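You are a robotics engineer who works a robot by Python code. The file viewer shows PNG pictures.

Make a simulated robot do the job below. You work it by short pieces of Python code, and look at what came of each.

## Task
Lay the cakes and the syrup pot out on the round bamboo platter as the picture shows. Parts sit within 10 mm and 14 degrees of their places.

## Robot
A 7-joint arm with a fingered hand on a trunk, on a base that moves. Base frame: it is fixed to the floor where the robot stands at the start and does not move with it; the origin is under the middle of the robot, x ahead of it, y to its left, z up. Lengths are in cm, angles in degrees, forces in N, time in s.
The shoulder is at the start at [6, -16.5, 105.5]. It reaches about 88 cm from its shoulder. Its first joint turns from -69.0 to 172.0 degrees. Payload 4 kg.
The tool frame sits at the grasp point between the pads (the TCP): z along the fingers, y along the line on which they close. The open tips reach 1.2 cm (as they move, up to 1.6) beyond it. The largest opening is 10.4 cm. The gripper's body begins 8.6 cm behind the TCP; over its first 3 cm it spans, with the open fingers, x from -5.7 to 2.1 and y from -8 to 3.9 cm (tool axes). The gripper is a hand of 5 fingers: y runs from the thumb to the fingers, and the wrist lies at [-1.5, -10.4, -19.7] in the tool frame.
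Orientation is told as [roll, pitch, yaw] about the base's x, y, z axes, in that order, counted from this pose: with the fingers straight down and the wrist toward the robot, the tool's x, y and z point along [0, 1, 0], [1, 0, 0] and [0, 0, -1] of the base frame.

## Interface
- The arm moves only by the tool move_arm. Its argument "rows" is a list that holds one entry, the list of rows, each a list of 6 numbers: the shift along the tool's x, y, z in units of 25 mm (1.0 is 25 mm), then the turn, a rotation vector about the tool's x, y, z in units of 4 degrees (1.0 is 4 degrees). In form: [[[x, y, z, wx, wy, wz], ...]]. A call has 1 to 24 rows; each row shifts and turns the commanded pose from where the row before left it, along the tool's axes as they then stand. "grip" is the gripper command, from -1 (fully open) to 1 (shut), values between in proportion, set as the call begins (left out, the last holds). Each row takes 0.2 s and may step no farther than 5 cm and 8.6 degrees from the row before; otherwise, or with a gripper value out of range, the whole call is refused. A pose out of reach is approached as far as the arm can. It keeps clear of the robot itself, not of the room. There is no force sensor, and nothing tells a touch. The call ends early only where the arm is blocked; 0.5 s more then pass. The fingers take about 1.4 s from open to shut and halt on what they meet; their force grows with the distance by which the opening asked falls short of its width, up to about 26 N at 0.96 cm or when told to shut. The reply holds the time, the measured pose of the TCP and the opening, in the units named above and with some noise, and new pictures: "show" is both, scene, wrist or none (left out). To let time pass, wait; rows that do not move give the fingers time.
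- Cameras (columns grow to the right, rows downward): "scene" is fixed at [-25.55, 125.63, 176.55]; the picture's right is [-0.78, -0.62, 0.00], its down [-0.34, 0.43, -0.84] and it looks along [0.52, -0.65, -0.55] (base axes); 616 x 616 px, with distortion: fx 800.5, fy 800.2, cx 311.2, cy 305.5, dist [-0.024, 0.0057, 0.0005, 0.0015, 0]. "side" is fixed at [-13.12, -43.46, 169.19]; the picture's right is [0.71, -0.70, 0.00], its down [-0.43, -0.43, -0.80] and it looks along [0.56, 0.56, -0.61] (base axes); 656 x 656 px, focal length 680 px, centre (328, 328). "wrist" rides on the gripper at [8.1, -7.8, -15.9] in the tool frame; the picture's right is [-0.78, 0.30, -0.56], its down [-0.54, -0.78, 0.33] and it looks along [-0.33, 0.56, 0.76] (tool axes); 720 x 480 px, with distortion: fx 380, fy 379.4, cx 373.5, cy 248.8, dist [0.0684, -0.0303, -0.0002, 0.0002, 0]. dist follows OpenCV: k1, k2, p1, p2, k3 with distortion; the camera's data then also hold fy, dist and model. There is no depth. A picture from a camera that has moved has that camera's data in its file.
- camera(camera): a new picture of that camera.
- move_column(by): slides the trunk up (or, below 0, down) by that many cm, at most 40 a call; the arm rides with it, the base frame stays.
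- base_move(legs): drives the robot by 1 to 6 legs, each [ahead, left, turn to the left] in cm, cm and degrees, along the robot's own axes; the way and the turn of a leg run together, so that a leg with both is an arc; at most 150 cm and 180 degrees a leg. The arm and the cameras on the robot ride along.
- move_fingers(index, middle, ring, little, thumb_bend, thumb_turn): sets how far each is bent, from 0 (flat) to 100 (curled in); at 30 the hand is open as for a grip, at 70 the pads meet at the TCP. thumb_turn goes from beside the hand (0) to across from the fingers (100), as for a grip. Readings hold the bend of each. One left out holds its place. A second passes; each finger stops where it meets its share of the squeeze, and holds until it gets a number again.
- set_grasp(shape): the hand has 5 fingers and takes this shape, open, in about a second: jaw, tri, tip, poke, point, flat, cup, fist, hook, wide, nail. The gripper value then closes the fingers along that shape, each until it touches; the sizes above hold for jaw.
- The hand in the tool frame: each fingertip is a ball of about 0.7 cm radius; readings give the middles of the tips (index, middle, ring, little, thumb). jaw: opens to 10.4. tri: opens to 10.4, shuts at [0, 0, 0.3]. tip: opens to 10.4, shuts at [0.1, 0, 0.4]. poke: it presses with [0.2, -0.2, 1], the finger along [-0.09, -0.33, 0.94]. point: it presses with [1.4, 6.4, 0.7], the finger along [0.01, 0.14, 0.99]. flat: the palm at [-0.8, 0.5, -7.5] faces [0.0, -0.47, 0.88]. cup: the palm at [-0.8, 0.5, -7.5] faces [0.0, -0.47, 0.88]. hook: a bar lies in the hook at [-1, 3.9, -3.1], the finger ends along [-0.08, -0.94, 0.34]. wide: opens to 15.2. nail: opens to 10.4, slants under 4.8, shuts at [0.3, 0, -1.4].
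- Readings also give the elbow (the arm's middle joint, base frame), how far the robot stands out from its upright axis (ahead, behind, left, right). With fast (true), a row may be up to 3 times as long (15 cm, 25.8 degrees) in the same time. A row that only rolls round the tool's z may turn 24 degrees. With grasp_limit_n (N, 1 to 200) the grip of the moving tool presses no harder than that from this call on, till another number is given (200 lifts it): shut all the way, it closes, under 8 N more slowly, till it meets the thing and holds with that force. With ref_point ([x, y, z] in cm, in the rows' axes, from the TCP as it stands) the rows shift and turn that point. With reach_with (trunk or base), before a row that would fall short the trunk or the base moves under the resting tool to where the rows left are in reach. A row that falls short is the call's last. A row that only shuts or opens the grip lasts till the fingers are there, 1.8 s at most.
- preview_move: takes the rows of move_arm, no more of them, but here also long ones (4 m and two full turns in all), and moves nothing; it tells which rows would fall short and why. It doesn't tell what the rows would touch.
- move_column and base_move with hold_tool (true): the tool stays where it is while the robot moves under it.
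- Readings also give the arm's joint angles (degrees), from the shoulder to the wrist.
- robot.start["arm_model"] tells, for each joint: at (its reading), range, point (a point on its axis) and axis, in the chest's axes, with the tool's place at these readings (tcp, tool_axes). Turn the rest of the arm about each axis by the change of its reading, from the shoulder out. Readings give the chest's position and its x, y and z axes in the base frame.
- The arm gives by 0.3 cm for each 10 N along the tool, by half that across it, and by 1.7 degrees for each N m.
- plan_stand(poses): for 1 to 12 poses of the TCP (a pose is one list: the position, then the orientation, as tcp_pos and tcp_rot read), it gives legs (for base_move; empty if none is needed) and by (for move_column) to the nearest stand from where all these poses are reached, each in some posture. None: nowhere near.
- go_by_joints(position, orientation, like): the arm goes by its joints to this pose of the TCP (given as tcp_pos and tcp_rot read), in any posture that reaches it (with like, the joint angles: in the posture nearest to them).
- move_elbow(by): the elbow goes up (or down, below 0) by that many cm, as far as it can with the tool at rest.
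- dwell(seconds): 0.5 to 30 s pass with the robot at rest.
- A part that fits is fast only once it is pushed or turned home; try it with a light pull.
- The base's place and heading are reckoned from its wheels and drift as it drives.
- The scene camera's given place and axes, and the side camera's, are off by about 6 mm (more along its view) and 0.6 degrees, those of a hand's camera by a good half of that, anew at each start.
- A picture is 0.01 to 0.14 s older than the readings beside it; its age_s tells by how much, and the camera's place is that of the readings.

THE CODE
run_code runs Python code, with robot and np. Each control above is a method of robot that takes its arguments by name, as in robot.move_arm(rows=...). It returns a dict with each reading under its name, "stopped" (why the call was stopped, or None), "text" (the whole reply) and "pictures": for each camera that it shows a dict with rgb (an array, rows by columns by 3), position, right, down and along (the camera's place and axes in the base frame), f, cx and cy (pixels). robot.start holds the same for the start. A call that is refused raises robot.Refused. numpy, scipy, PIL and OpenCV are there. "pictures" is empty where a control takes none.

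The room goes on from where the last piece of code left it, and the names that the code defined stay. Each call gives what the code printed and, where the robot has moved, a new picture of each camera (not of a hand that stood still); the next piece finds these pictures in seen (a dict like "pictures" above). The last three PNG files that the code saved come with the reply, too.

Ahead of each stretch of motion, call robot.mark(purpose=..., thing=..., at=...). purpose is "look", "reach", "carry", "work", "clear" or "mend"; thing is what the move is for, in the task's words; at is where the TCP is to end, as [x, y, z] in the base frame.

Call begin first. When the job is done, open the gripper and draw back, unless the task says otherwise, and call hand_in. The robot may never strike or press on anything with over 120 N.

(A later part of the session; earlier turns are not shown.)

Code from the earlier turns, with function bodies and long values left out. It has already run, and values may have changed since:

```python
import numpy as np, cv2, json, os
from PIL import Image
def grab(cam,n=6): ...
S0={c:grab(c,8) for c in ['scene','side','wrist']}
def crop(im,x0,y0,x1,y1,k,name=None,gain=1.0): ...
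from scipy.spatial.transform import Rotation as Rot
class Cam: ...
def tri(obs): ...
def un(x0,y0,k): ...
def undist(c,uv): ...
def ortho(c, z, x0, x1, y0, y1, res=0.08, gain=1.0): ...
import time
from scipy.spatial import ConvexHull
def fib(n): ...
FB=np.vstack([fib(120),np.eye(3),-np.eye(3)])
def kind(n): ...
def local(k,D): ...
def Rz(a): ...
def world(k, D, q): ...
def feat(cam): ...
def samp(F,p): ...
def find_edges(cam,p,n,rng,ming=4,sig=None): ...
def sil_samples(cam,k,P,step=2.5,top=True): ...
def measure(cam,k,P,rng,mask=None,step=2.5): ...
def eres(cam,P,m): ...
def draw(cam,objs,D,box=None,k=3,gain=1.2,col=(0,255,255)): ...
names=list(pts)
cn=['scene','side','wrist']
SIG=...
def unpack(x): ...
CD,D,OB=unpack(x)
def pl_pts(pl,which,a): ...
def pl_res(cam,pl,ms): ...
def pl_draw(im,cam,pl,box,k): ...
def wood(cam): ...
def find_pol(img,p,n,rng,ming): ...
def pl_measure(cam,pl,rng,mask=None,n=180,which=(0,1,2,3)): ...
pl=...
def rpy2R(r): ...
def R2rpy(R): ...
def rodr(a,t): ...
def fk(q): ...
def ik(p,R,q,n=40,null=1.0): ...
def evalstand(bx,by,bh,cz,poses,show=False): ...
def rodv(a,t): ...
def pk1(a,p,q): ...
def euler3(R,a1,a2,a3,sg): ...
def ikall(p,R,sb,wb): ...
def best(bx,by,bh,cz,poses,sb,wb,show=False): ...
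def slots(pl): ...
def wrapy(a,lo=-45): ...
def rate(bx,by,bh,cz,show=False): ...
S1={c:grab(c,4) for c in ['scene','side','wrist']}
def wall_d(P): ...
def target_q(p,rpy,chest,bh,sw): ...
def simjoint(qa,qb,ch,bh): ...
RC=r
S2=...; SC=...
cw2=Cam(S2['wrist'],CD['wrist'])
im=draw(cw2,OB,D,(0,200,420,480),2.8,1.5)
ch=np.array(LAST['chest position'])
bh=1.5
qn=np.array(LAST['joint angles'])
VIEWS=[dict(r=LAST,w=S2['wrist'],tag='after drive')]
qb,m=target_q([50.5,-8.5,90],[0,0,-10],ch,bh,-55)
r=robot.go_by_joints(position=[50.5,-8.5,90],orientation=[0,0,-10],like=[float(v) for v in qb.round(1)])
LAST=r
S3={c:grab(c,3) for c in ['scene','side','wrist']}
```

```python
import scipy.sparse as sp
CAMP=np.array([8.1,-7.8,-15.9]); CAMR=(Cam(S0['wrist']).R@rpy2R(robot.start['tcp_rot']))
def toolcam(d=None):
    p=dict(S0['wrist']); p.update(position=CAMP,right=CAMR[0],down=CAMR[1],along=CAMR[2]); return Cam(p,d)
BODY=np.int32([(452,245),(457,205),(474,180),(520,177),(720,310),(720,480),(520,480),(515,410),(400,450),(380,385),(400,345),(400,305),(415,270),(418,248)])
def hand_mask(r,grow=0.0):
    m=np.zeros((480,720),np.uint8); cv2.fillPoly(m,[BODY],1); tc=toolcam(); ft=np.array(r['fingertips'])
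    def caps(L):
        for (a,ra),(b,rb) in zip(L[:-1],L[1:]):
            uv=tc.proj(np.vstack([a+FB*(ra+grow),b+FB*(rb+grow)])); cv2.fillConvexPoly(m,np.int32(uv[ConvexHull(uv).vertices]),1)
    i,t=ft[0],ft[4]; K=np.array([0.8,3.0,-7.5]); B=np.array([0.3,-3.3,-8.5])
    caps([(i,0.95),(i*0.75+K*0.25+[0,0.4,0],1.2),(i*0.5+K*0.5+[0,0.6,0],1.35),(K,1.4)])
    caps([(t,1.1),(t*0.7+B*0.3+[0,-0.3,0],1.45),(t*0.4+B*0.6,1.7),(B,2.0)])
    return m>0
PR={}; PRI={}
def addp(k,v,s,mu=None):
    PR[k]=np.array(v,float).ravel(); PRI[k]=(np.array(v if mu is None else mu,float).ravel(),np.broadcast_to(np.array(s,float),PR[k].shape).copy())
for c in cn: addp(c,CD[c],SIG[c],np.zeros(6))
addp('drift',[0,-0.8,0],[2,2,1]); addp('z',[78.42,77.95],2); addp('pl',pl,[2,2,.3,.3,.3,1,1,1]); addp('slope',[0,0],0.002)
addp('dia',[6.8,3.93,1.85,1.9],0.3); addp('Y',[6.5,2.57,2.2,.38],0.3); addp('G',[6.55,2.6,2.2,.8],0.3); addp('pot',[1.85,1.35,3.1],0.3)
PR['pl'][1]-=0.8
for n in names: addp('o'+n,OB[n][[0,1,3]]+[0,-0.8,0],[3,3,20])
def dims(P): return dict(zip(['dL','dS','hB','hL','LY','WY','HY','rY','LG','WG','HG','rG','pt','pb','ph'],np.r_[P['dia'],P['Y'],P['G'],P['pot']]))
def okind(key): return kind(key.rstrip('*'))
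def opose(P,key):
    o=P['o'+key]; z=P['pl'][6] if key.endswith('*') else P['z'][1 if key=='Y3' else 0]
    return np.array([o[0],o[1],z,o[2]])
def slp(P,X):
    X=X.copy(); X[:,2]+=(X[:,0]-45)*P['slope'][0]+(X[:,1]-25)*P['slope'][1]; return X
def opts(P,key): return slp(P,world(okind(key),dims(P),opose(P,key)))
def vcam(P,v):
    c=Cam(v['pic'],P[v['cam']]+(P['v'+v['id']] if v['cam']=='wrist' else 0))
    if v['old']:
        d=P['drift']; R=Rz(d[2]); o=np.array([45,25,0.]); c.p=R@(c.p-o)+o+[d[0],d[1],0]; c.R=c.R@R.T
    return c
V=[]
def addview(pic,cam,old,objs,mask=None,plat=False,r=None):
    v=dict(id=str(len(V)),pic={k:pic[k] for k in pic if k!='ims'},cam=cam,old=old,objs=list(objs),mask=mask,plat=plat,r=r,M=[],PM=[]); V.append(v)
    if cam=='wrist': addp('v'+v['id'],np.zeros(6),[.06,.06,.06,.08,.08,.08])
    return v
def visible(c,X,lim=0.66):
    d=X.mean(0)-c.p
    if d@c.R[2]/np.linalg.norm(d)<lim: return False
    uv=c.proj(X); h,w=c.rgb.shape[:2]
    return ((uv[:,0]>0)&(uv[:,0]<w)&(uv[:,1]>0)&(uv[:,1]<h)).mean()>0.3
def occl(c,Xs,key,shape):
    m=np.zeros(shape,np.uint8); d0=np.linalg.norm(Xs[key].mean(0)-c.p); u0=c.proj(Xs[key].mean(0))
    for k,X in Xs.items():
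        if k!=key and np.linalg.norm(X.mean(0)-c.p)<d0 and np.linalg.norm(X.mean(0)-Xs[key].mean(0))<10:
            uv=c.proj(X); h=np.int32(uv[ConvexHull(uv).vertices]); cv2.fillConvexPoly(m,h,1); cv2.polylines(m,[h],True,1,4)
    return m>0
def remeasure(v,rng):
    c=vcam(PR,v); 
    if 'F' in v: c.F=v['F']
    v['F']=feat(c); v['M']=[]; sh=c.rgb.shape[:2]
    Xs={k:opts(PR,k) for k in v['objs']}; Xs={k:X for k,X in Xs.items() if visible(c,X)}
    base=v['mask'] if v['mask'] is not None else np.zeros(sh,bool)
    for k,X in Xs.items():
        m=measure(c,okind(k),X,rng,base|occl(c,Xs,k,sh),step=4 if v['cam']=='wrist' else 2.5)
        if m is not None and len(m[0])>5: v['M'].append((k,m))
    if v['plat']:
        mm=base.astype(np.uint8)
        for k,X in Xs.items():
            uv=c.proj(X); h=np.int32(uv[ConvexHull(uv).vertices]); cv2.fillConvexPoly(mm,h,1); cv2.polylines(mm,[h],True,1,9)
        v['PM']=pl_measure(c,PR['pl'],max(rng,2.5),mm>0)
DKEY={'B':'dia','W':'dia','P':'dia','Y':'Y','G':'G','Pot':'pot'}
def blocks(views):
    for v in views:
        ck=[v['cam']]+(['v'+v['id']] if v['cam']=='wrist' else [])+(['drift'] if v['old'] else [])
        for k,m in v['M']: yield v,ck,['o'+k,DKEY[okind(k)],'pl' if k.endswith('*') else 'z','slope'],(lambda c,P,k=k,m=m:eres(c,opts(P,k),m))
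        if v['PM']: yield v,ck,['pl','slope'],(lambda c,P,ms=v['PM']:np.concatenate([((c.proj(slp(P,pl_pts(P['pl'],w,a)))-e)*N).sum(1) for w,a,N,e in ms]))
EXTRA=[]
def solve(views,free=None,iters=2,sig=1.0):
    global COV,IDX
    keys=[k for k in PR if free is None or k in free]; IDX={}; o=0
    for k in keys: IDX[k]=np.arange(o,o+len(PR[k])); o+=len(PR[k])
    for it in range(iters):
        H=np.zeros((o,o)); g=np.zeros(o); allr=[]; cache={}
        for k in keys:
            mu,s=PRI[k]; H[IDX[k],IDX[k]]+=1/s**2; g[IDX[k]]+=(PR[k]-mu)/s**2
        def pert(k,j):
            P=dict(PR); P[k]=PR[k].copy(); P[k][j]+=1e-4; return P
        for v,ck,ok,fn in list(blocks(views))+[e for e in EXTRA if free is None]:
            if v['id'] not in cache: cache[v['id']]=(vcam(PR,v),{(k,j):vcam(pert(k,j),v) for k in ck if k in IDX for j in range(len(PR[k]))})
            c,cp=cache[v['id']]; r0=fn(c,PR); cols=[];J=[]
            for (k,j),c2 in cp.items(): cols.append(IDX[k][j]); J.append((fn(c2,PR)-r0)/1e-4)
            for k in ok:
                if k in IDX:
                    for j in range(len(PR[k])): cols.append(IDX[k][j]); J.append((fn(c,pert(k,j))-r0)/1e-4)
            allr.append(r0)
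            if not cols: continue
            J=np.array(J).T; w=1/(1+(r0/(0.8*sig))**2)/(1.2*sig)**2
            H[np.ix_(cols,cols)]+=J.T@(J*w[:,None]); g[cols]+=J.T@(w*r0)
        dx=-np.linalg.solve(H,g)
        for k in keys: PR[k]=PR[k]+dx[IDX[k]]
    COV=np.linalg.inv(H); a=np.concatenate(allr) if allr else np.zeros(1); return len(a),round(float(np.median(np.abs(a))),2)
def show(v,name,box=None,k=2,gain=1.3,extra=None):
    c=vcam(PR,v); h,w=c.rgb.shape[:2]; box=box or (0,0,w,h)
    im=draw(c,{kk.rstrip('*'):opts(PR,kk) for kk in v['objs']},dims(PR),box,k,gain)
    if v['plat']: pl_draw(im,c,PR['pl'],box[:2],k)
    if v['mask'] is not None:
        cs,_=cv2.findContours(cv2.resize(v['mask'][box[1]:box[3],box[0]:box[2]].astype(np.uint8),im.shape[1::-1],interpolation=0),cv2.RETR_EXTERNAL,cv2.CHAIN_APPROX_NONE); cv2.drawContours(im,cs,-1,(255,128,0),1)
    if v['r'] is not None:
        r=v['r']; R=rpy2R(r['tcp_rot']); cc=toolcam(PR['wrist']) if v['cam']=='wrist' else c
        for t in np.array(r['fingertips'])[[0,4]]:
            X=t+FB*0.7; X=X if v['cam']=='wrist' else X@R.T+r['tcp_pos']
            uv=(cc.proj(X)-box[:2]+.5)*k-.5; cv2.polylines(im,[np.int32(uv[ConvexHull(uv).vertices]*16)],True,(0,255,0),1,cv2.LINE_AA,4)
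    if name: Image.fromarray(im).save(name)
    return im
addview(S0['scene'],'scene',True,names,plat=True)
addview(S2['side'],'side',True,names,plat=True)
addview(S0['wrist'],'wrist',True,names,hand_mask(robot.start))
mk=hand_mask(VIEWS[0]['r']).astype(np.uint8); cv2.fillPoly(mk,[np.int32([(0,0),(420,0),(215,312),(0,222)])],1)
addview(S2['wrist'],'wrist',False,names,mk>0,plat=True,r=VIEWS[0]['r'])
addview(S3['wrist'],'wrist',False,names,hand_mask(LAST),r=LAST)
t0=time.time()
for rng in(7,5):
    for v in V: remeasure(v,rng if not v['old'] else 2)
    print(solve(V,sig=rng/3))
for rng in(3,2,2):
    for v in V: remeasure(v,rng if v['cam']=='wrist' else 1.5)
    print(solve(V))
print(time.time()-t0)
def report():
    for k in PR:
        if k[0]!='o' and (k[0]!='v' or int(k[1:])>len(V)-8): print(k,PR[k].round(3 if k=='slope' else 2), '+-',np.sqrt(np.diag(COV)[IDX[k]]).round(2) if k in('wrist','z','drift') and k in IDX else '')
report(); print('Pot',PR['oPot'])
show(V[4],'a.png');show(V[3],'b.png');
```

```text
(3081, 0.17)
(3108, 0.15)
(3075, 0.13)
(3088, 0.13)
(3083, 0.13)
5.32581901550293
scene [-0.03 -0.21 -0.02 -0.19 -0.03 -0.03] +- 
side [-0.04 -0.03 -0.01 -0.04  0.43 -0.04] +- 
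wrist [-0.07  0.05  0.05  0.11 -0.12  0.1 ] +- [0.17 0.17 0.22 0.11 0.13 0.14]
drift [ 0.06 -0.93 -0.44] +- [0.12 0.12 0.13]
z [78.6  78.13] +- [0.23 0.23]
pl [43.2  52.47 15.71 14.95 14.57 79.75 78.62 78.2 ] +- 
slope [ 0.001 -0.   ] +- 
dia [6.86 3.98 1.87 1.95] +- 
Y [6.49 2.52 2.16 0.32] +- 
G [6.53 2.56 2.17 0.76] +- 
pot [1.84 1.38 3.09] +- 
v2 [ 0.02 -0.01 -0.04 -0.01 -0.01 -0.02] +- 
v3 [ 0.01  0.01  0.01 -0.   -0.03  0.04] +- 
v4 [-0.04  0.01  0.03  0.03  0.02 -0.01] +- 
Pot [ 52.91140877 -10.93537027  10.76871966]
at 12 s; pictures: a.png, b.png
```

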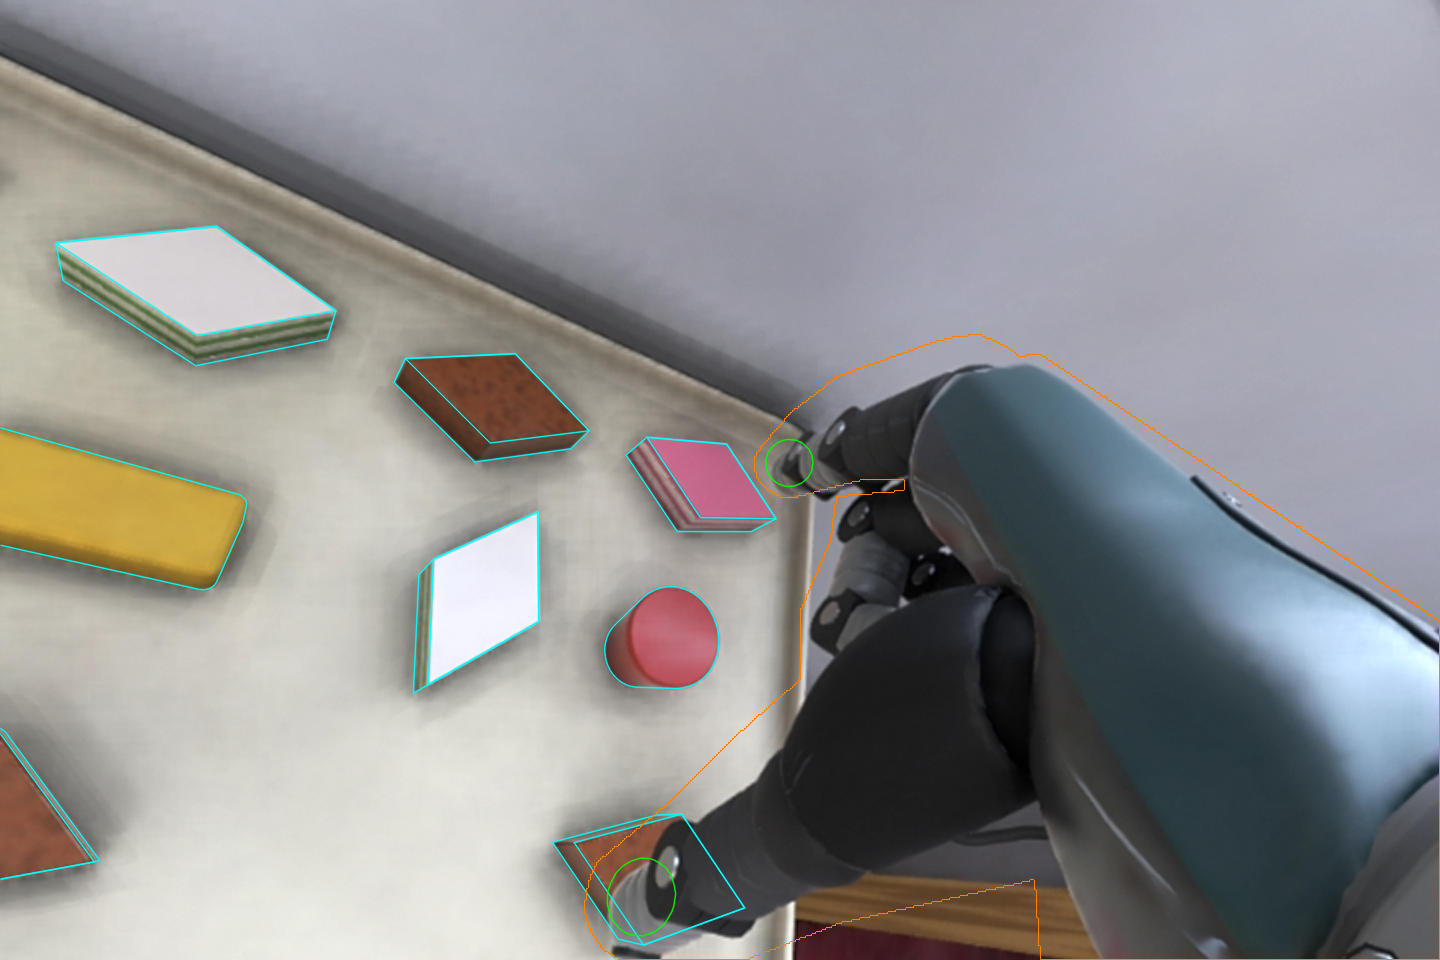

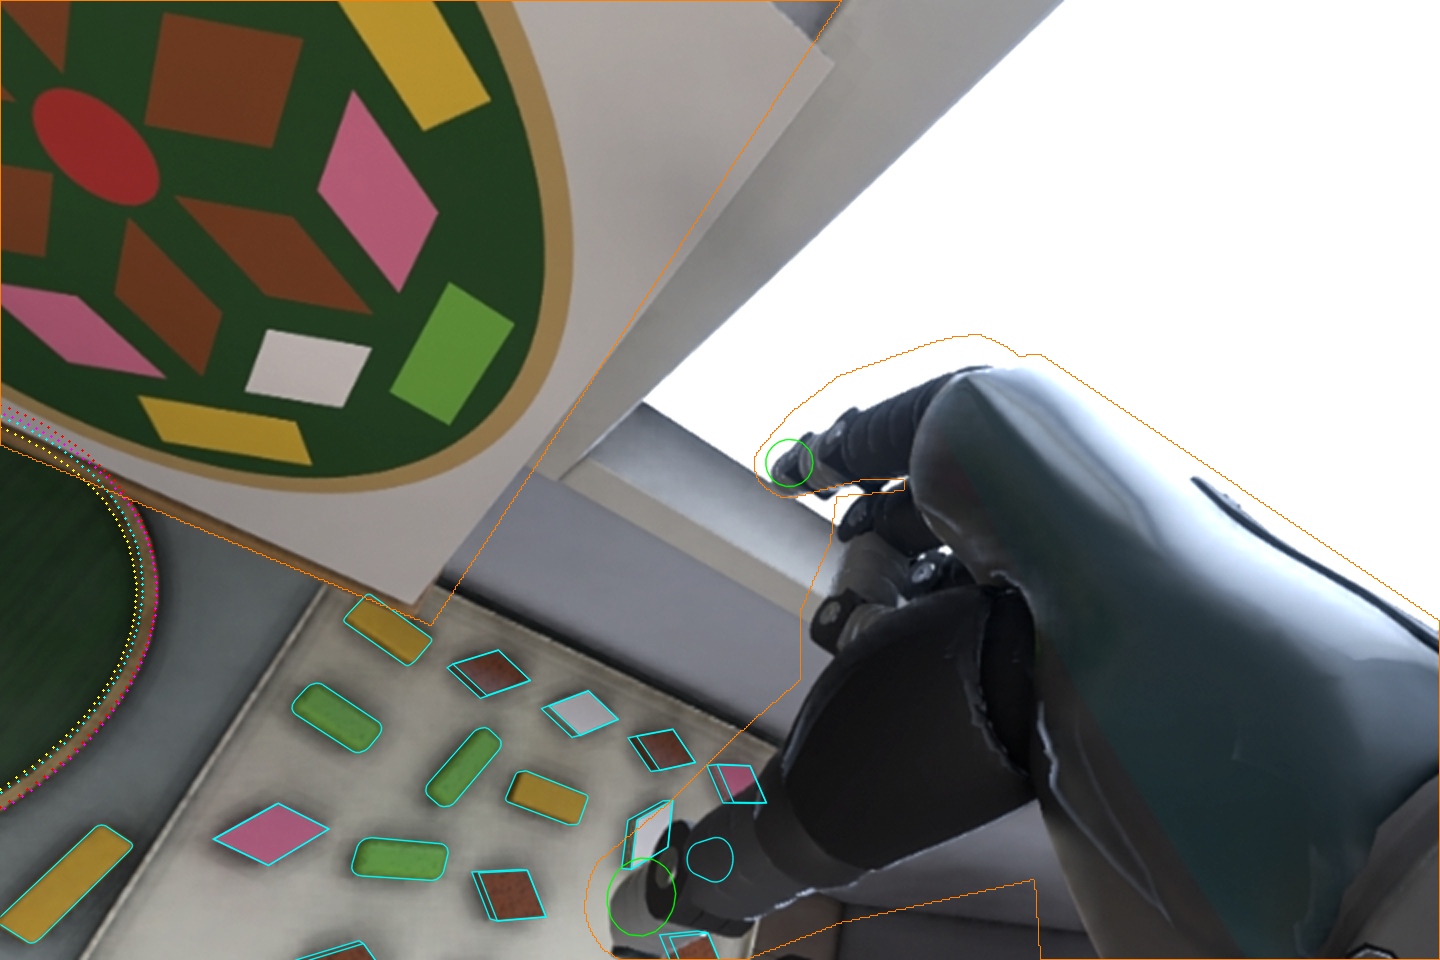

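```python
def tipcheck(pic,cam,r,old=False,k=10,half=22):
    v=dict(id='x',pic=pic,cam=cam,old=True,objs=[],mask=None,plat=False,r=r); P=dict(PR)
    if old: P['drift']=np.zeros(3)
    c=vcam(P,v); R=rpy2R(r['tcp_rot']); out=[]
    for t in np.array(r['fingertips'])[[0,4]]:
        X=(t+FB*0.7)@R.T+r['tcp_pos']; u=c.proj(X); m=np.int32(u.mean(0)); b=(m[0]-half,m[1]-half)
        im=crop(np.pad(c.rgb,((50,50),(50,50),(0,0))),b[0]+50,b[1]+50,b[0]+2*half+50,b[1]+2*half+50,k,gain=1.4).copy()
        uv=(u-b+.5)*k-.5; cv2.polylines(im,[np.int32(uv[ConvexHull(uv).vertices]*16)],True,(0,255,0),1,cv2.LINE_AA,4); out.append(im)
    return np.hstack(out)
r1=dict(robot.start); r1['fingertips']=VIEWS[0]['r']['fingertips']
Image.fromarray(np.vstack([np.hstack([tipcheck(S3['scene'],'scene',LAST,k=8),tipcheck(S3['side'],'side',LAST,k=8)]),
 np.hstack([tipcheck(S2['scene'],'scene',VIEWS[0]['r'],k=8),tipcheck(S2['side'],'side',VIEWS[0]['r'],k=8)]),
 np.hstack([tipcheck(S1['scene'],'scene',r1,True,k=8),tipcheck(S1['side'],'side',r1,True,k=8)])])).save('a.png')
```

```text
at 12 s; pictures: a.png
```

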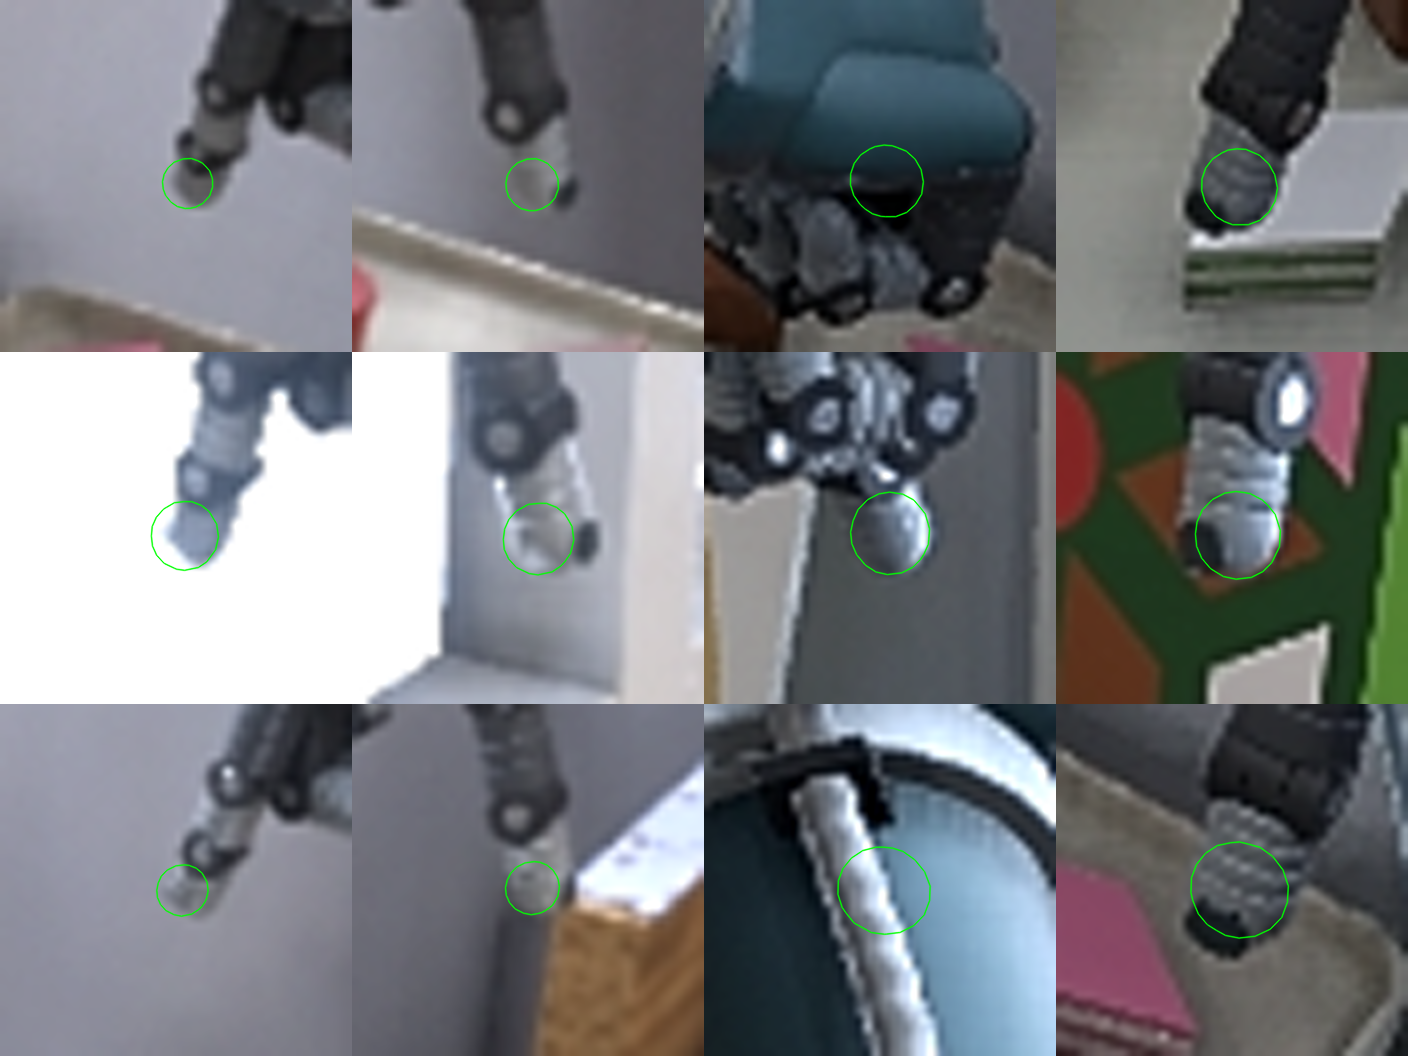

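```python
from scipy.spatial.transform import Slerp
LOG=[]
def cur(): return np.array(LAST['tcp_pos'],float),rpy2R(LAST['tcp_rot'])
def gv(op): return float(np.clip(1-2*op/10.4,-1,1))
def curve(W,rad):
    W=[np.array(w,float) for w in W]; pts=[W[0]]
    for i in range(1,len(W)-1):
        a,b,c=W[i-1],W[i],W[i+1]; la,lc=np.linalg.norm(a-b),np.linalg.norm(c-b)
        ra,rc=rad[i-1] if np.ndim(rad[i-1]) else (rad[i-1],)*2
        ra=min(ra,la*(0.5 if i>1 else 0.95)); rc=min(rc,lc*(0.5 if i<len(W)-2 else 0.95))
        p,q=b+(a-b)/la*ra,b+(c-b)/lc*rc
        for t in np.linspace(0,1,25): pts.append((1-t)**2*p+2*t*(1-t)*b+t*t*q)
    pts.append(W[-1]); pts=np.array(pts); s=np.r_[0,np.cumsum(np.linalg.norm(np.diff(pts,axis=0),axis=1))]
    ss=np.linspace(0,s[-1],400); return np.c_[[np.interp(ss,s,pts[:,j]) for j in range(3)]].T,ss
def plan(W,R0,R1,rad=(),s0=0.0,s1=0.0,vmax=4.4,v0=0.9,v1=0.5,acc=0.8):
    P,s=curve(W,list(rad)); L=max(s[-1],1e-6); ang=np.degrees(Rot.from_matrix(R0.T@R1).magnitude())
    t=np.clip((s-s0)/max(L-s0-s1,1e-6),0,1); u=0.5*t+0.5*(t*t*(3-2*t))
    v=np.minimum(vmax,np.minimum(np.sqrt(v0**2+2*acc*np.maximum(s-0.8,0)),np.sqrt(v1**2+2*acc*0.8*np.maximum(L-s-0.3,0))))
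    dt=np.maximum(np.diff(s)/v[1:],np.diff(u)*ang/7.5); T=np.r_[0,np.cumsum(dt)]; n=max(int(np.ceil(T[-1])),1)
    tt=np.linspace(0,T[-1],n+1)[1:]; sl=Slerp([0,1],Rot.from_matrix([R0,R1]))
    return [(np.array([np.interp(x,T,P[:,j]) for j in range(3)]),sl(float(np.clip(np.interp(x,T,u),0,1))).as_matrix()) for x in tt]
def torows(poses):
    p,R=cur(); rows=[]
    for p2,R2 in poses:
        rows.append([float(x) for x in np.r_[R.T@(p2-p)/2.5,np.degrees(Rot.from_matrix(R.T@R2).as_rotvec())/4].round(4)]); p,R=p2,R2
    return rows
def go(poses,grip=None,**kw):
    global LAST,AIM
    rows=torows(poses); assert len(rows)<=24,len(rows)
    if grip is not None: kw['grip']=grip
    r=robot.move_arm(rows=[rows],**kw); LAST=r; AIM=poses[-1]; LOG.append(dict(r={k:r[k] for k in r if k!='pictures'},poses=poses))
    e=np.array(r['tcp_pos'])-poses[-1][0]; er=np.degrees(Rot.from_matrix(rpy2R(r['tcp_rot'])@poses[-1][1].T).as_rotvec())
    print(f"t={r['clock']} n={len(rows)} tcp={r['tcp_pos']} {r['tcp_rot']} err={e.round(2)} {er.round(1)} open={r['opening']} q={r['joint angles']} elb={r['elbow']}",'STOPPED '+str(r['stopped']) if r['stopped'] else '')
    if r['stopped']: print(r['text']); raise RuntimeError('stopped')
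    return r
def fingers(grip,**kw):
    global LAST
    r=robot.move_arm(rows=[[[0,0,0,0,0,0]]],grip=grip,**kw); LAST=r; LOG.append(dict(r={k:r[k] for k in r if k!='pictures'},poses=None))
    print(f"t={r['clock']} tcp={r['tcp_pos']} {r['tcp_rot']} open={r['opening']} tips={r['fingertips'][0]} {r['fingertips'][4]}",r['stopped'] or ''); return r
ONTRAY=list(names); PLACED=[]
def snap(objs=None,n=2,plat=None):
    pic=grab('wrist',n); v=addview(pic,'wrist',False,(ONTRAY+PLACED) if objs is None else objs,hand_mask(LAST),plat=LAST['tcp_pos'][1]>25 if plat is None else plat,r={k:LAST[k] for k in LAST if k!='pictures'}); return v
def fitview(v,free=(),rngs=(5,3,2)):
    for rng in rngs: remeasure(v,rng); o=solve([v],free=['v'+v['id'],*free],sig=max(1,rng/3))
    return o
p,R=cur(); tg=np.r_[PR['oPot'][:2],PR['z'][0]+1.9+0.8]; R1=rpy2R([0,0,-10]); tg-=R1@[0.07,0,0]
ps=plan([p,tg+[0,0,4.5],tg],R,R1,[2.0],vmax=1.8); print(np.array([q[0] for q in ps]).round(1))
robot.mark(purpose='reach',thing='syrup pot',at=[float(x) for x in tg.round(1)])
go(ps,gv(5.4)); print(LAST['fingertips'])
v=snap(); print(fitview(v),PR['v'+v['id']].round(2)); show(v,'a.png')
```

```text
[[ 50.8  -9.   89.3]
 [ 51.4  -9.5  88.4]
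 [ 52.1 -10.2  87.2]
 [ 52.7 -10.8  85.7]
 [ 52.9 -11.   84.1]
 [ 52.9 -11.   82.7]
 [ 52.9 -11.   81.8]
 [ 52.9 -11.   81.3]]
t=14.0 n=8 tcp=[52.88, -10.69, 81.38] [0.1, 0.1, -10.0] err=[-0.02  0.31  0.08] [ 0.1  0.1 -0. ] open=5.35 q=[11.9, 42.8, 2.5, 59.6, 50.6, -44.5, -15.0] elb=[13.47, 2.05, 107.99] 
[[0.0, 3.4, 0.36], [-0.97, -0.33, -4.67], [-2.53, -0.63, -5.46], [-3.54, -0.74, -6.17], [0.01, -3.54, 0.23]]
(417, 0.21) [ 0.06 -0.07 -0.01 -0.08  0.    0.13]
at 14 s; pictures: scene, wrist, side, a.png
```

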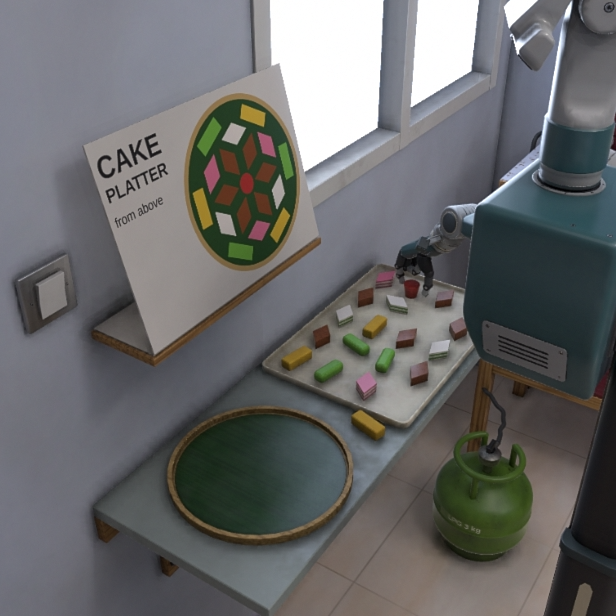

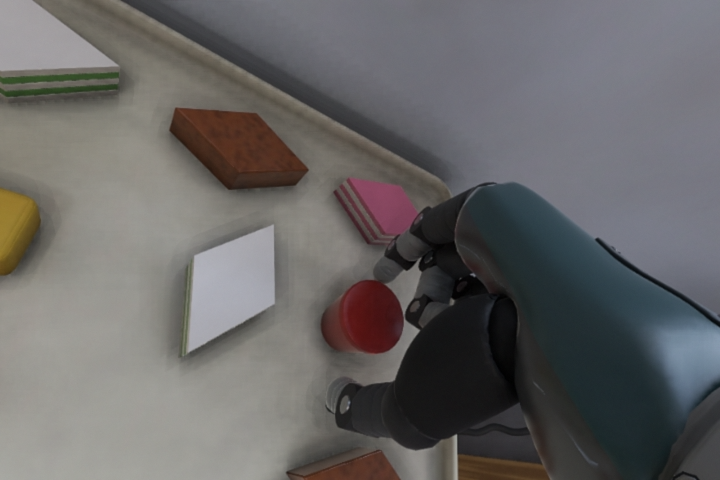

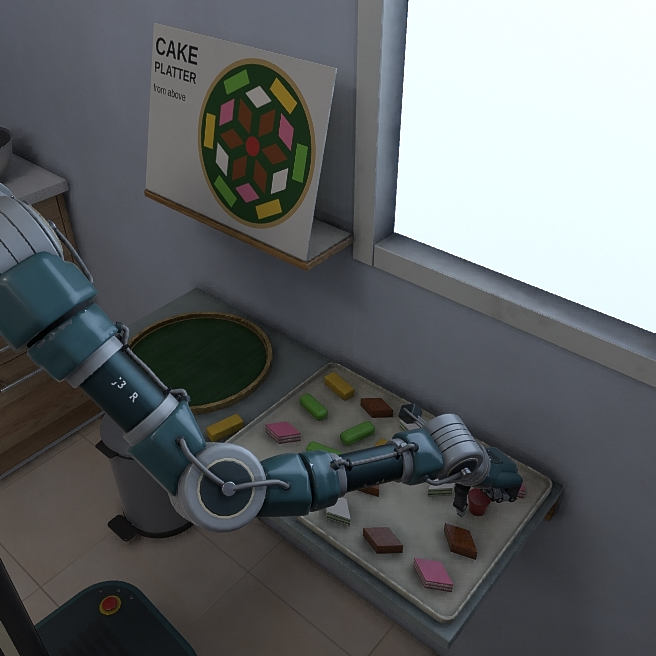

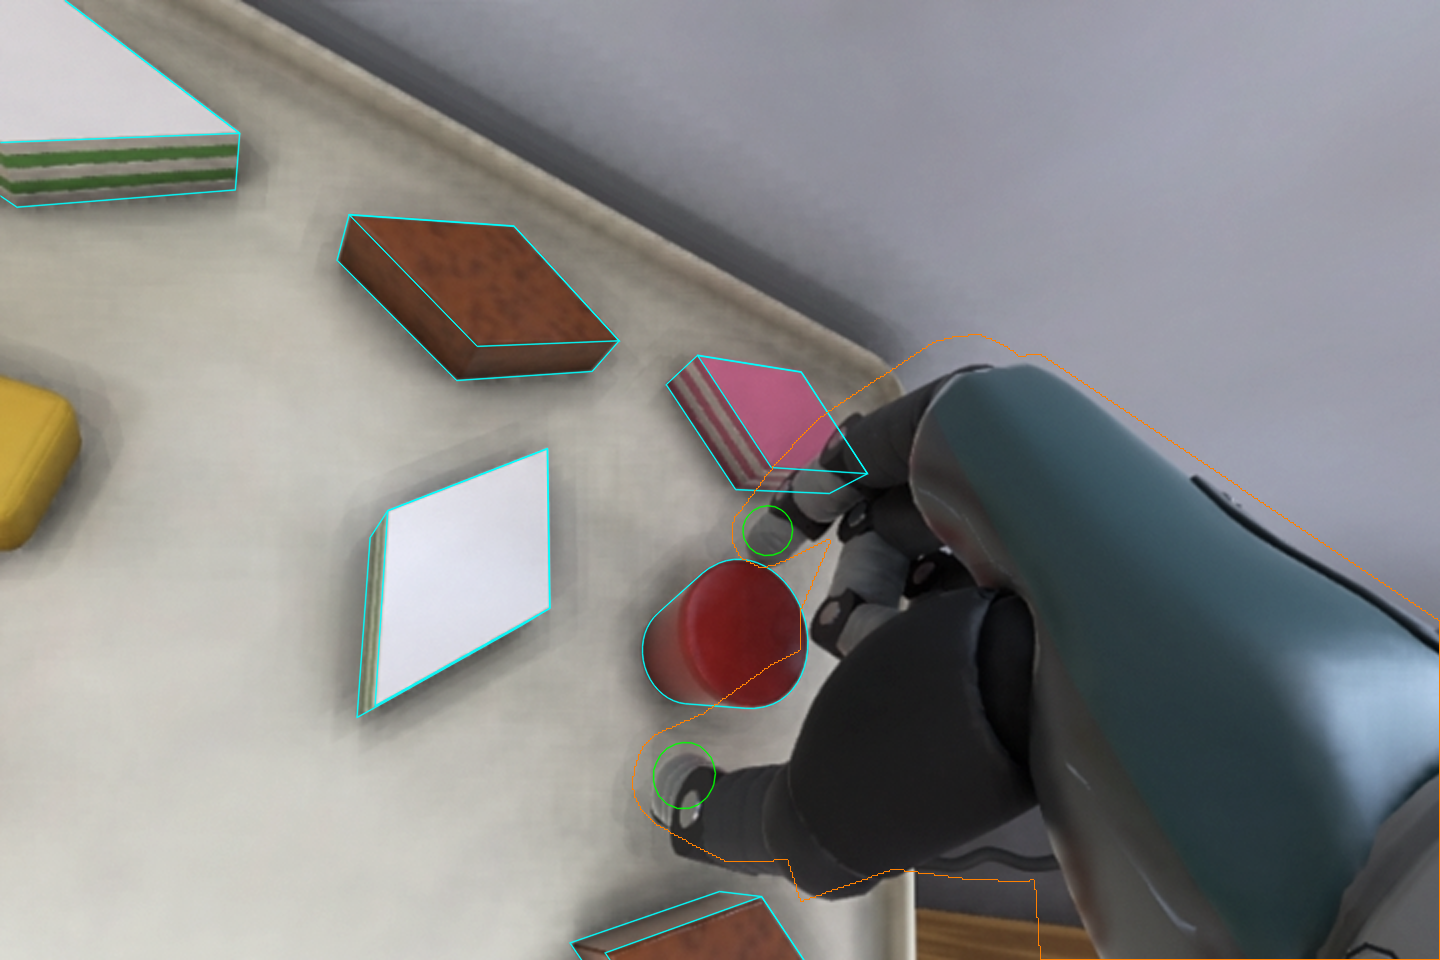

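```python
def truepose(v):
    c=vcam(PR,v); t=toolcam(PR['wrist']); R=c.R.T@t.R; return c.p-R@t.p,R
def picpose(v):
    c=Cam(v['pic']); t=toolcam(); R=c.R.T@t.R; return c.p-R@t.p,R
CAMP=np.array([8.10,-7.78,-15.89])
for rng in(2,):
    for w in V[2:]: remeasure(w,rng)
print(solve(V)); report()
for w in V[3:]:
    a,b=truepose(w),picpose(w); print(w['r']['tcp_pos'],w['r']['tcp_rot'],'pic',b[0].round(2),R2rpy(b[1]).round(2),'fit',a[0].round(2),R2rpy(a[1]).round(2))
p,R=truepose(V[-1]); print('pot in tool',(R.T@(opose(PR,'Pot')[:3]-p)).round(2))
r=robot.preview_move(rows=[[[0,0,0,0,0,0]]]); print(r['text'])
print((np.array(LAST['fingertips'])@rpy2R(LAST['tcp_rot']).T+LAST['tcp_pos']).round(2))
crop(V[-1]['pic']['rgb'],300,220,460,460,5,'a.png',1.5);
```

```text
(3494, 0.13)
scene [ 0.01 -0.22 -0.07 -0.17 -0.01 -0.03] +- 
side [-0.03  0.   -0.04 -0.05  0.44 -0.04] +- 
wrist [-0.06  0.03  0.07  0.16 -0.09  0.1 ] +- [0.17 0.17 0.22 0.1  0.12 0.14]
drift [ 0.05 -0.93 -0.52] +- [0.12 0.11 0.12]
z [78.54 78.07] +- [0.22 0.22]
pl [43.22 52.51 15.72 14.96 14.57 79.7  78.58 78.14] +- 
slope [0. 0.] +- 
dia [6.86 3.97 1.86 1.97] +- 
Y [6.49 2.53 2.17 0.32] +- 
G [6.54 2.56 2.18 0.76] +- 
pot [1.84 1.39 3.1 ] +- 
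v2 [ 0.02 -0.01 -0.03 -0.02 -0.01 -0.03] +- 
v3 [ 0.01  0.    0.01 -0.   -0.04  0.  ] +- 
v4 [-0.06  0.04  0.03  0.07  0.03 -0.05] +- 
v5 [ 0.03 -0.03 -0.01 -0.03  0.01  0.08] +- 
[47.22, 20.95, 133.43] [0.0, 0.1, 1.6] pic [ 47.28  21.01 133.51] [0.1  0.1  1.48] fit [ 47.29  20.99 133.51] [0.07 0.08 1.47]
[50.47, -8.65, 89.99] [-0.1, -0.1, -10.1] pic [50.46 -8.59 90.08] [ -0.03  -0.17 -10.03] fit [50.4  -8.56 89.99] [ -0.    -0.11 -10.09]
[52.88, -10.69, 81.38] [0.1, 0.1, -10.0] pic [ 52.75 -10.84  81.25] [  0.18   0.1  -10.11] fit [ 52.78 -10.85  81.28] [  0.15   0.11 -10.03]
pot in tool [-0.07  0.11  2.74]
every row is in reach
fingertips at the last pose, as now bent (base frame): [[56.3, -11.4, 80.9], [52.5, -11.7, 86.0], [51.8, -13.2, 86.8], [51.5, -14.2, 87.5], [49.5, -10.2, 81.0]]
[[ 56.23 -11.28  81.01]
 [ 52.39 -11.6   86.05]
 [ 51.83 -13.08  86.84]
 [ 51.55 -14.06  87.55]
 [ 49.4  -10.06  81.16]]
at 14 s; pictures: scene, wrist, side, a.png
```

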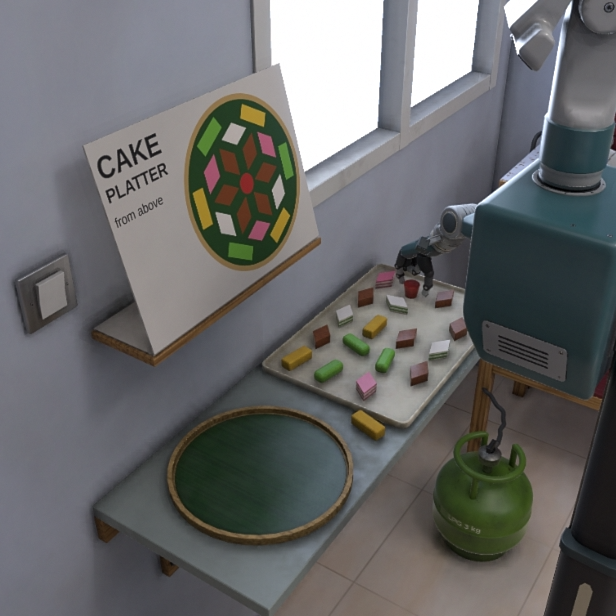

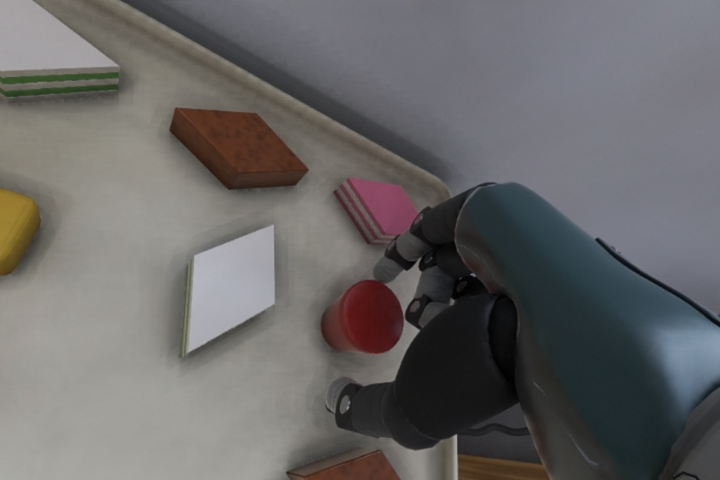

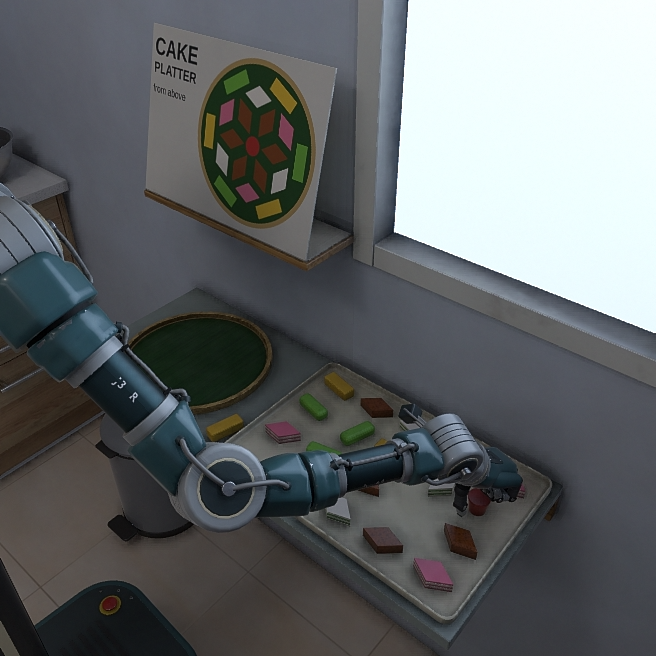

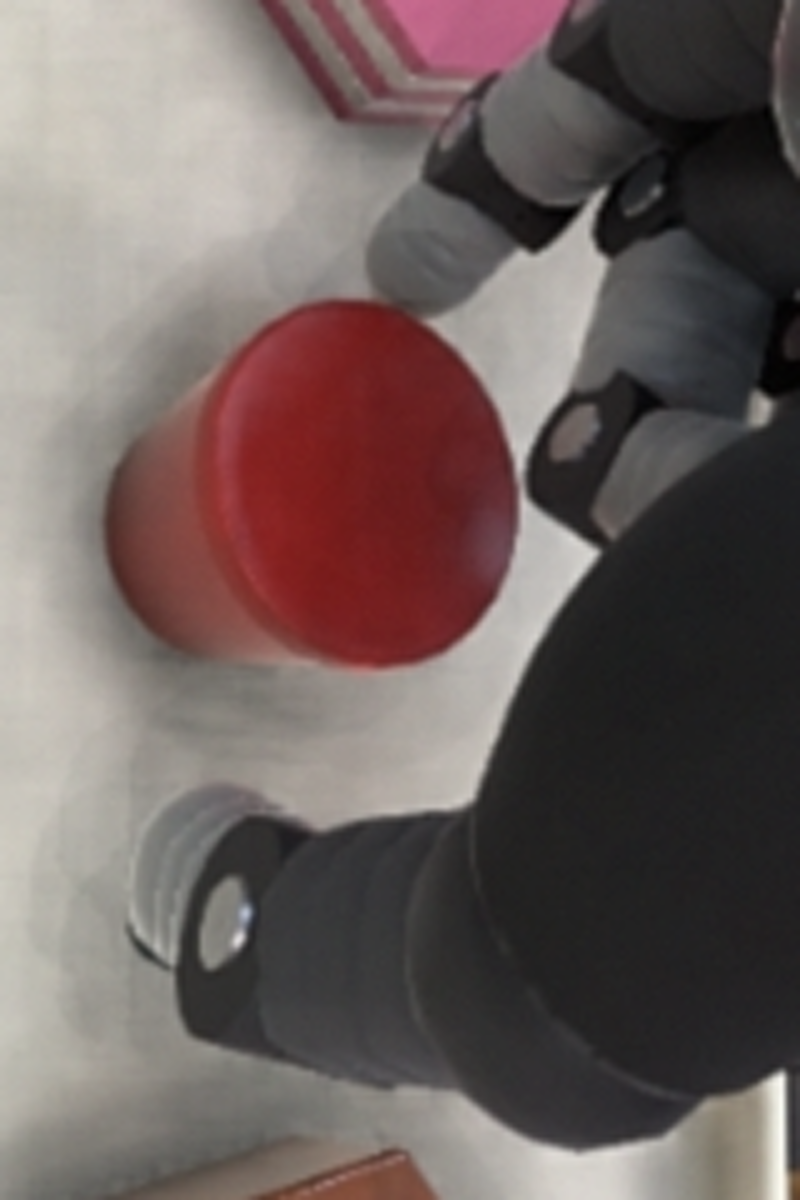

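```python
CMD=(np.array([52.90,-10.84,81.29]),rpy2R([0.1,0.08,-9.98]))
def cur(): return CMD[0].copy(),CMD[1].copy()
_go=go
def go(poses,grip=None,**kw):
    global CMD
    r=_go(poses,grip,**kw); CMD=poses[-1]; return r
p,R=cur(); R1=rpy2R([0,0,-10]); tg=p+R@[-0.08,0.12,0.42]
rows=[(tg,R1)]
go(rows,1.0,grasp_limit_n=4); print(LAST['fingertips'])
```

```text
t=14.6 n=1 tcp=[52.99, -10.98, 80.9] [0.2, 0.1, -10.0] err=[-0.01 -0.04  0.03] [ 0.2  0.1 -0. ] open=4.33 q=[12.5, 42.5, 2.2, 58.2, 50.9, -44.0, -15.9] elb=[13.47, 2.6, 107.9] 
[[-0.01, 2.75, 0.46], [-0.9, -0.39, -4.72], [-2.53, -0.63, -5.46], [-3.54, -0.74, -6.17], [0.01, -2.97, 0.36]]
at 15 s; pictures: scene, wrist, side
```

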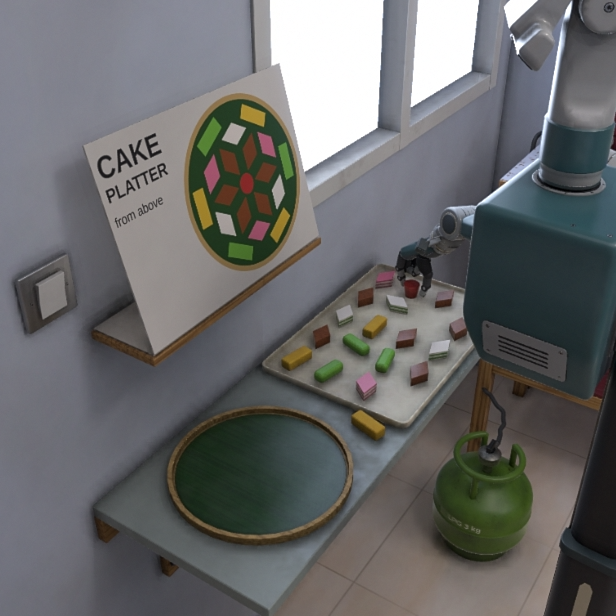

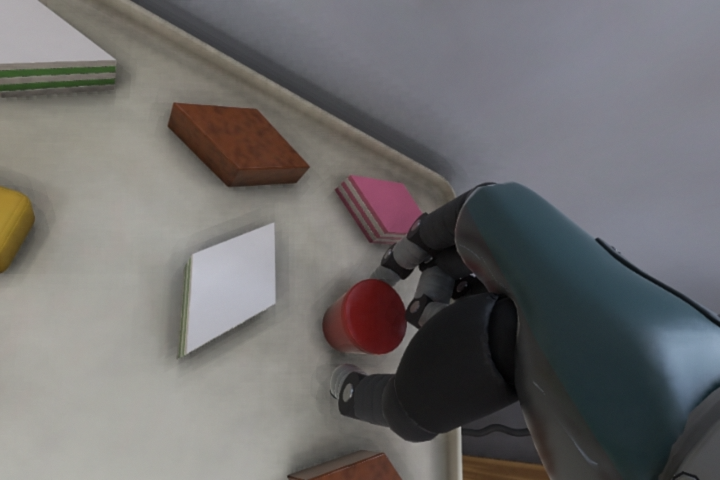

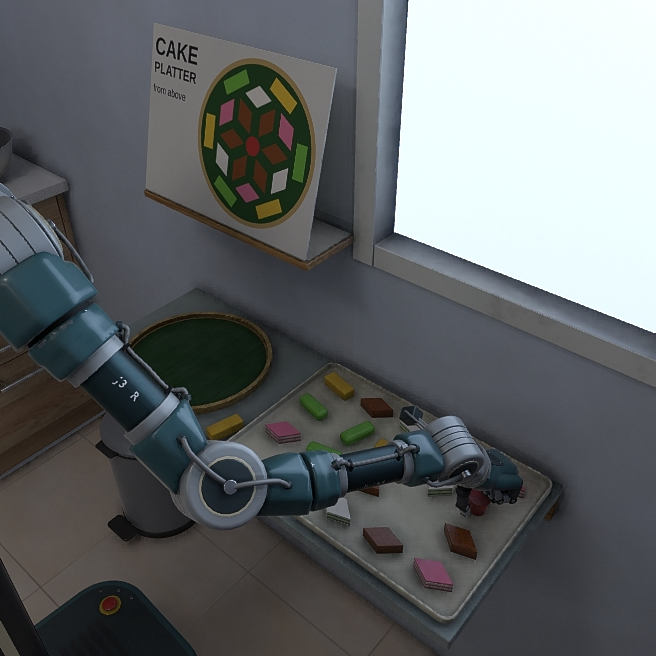

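```python
fingers(1.0)
v=snap(); print(fitview(v,['oPot'])); p,R=truepose(v); print(p.round(2),'pot in tool',(R.T@(opose(PR,'Pot')[:3]-p)).round(2)); show(v,'a.png',(250,180,500,460),4)
```

```text
t=15.8 tcp=[52.97, -11.02, 80.91] [0.1, 0.1, -10.1] open=2.93 tips=[0.0, 2.18, 0.38] [-0.02, -2.27, 0.3] 
(417, 0.14)
[ 52.88 -10.98  80.87] pot in tool [ 0.   -0.29  2.33]
at 16 s; pictures: scene, wrist, side, a.png
```

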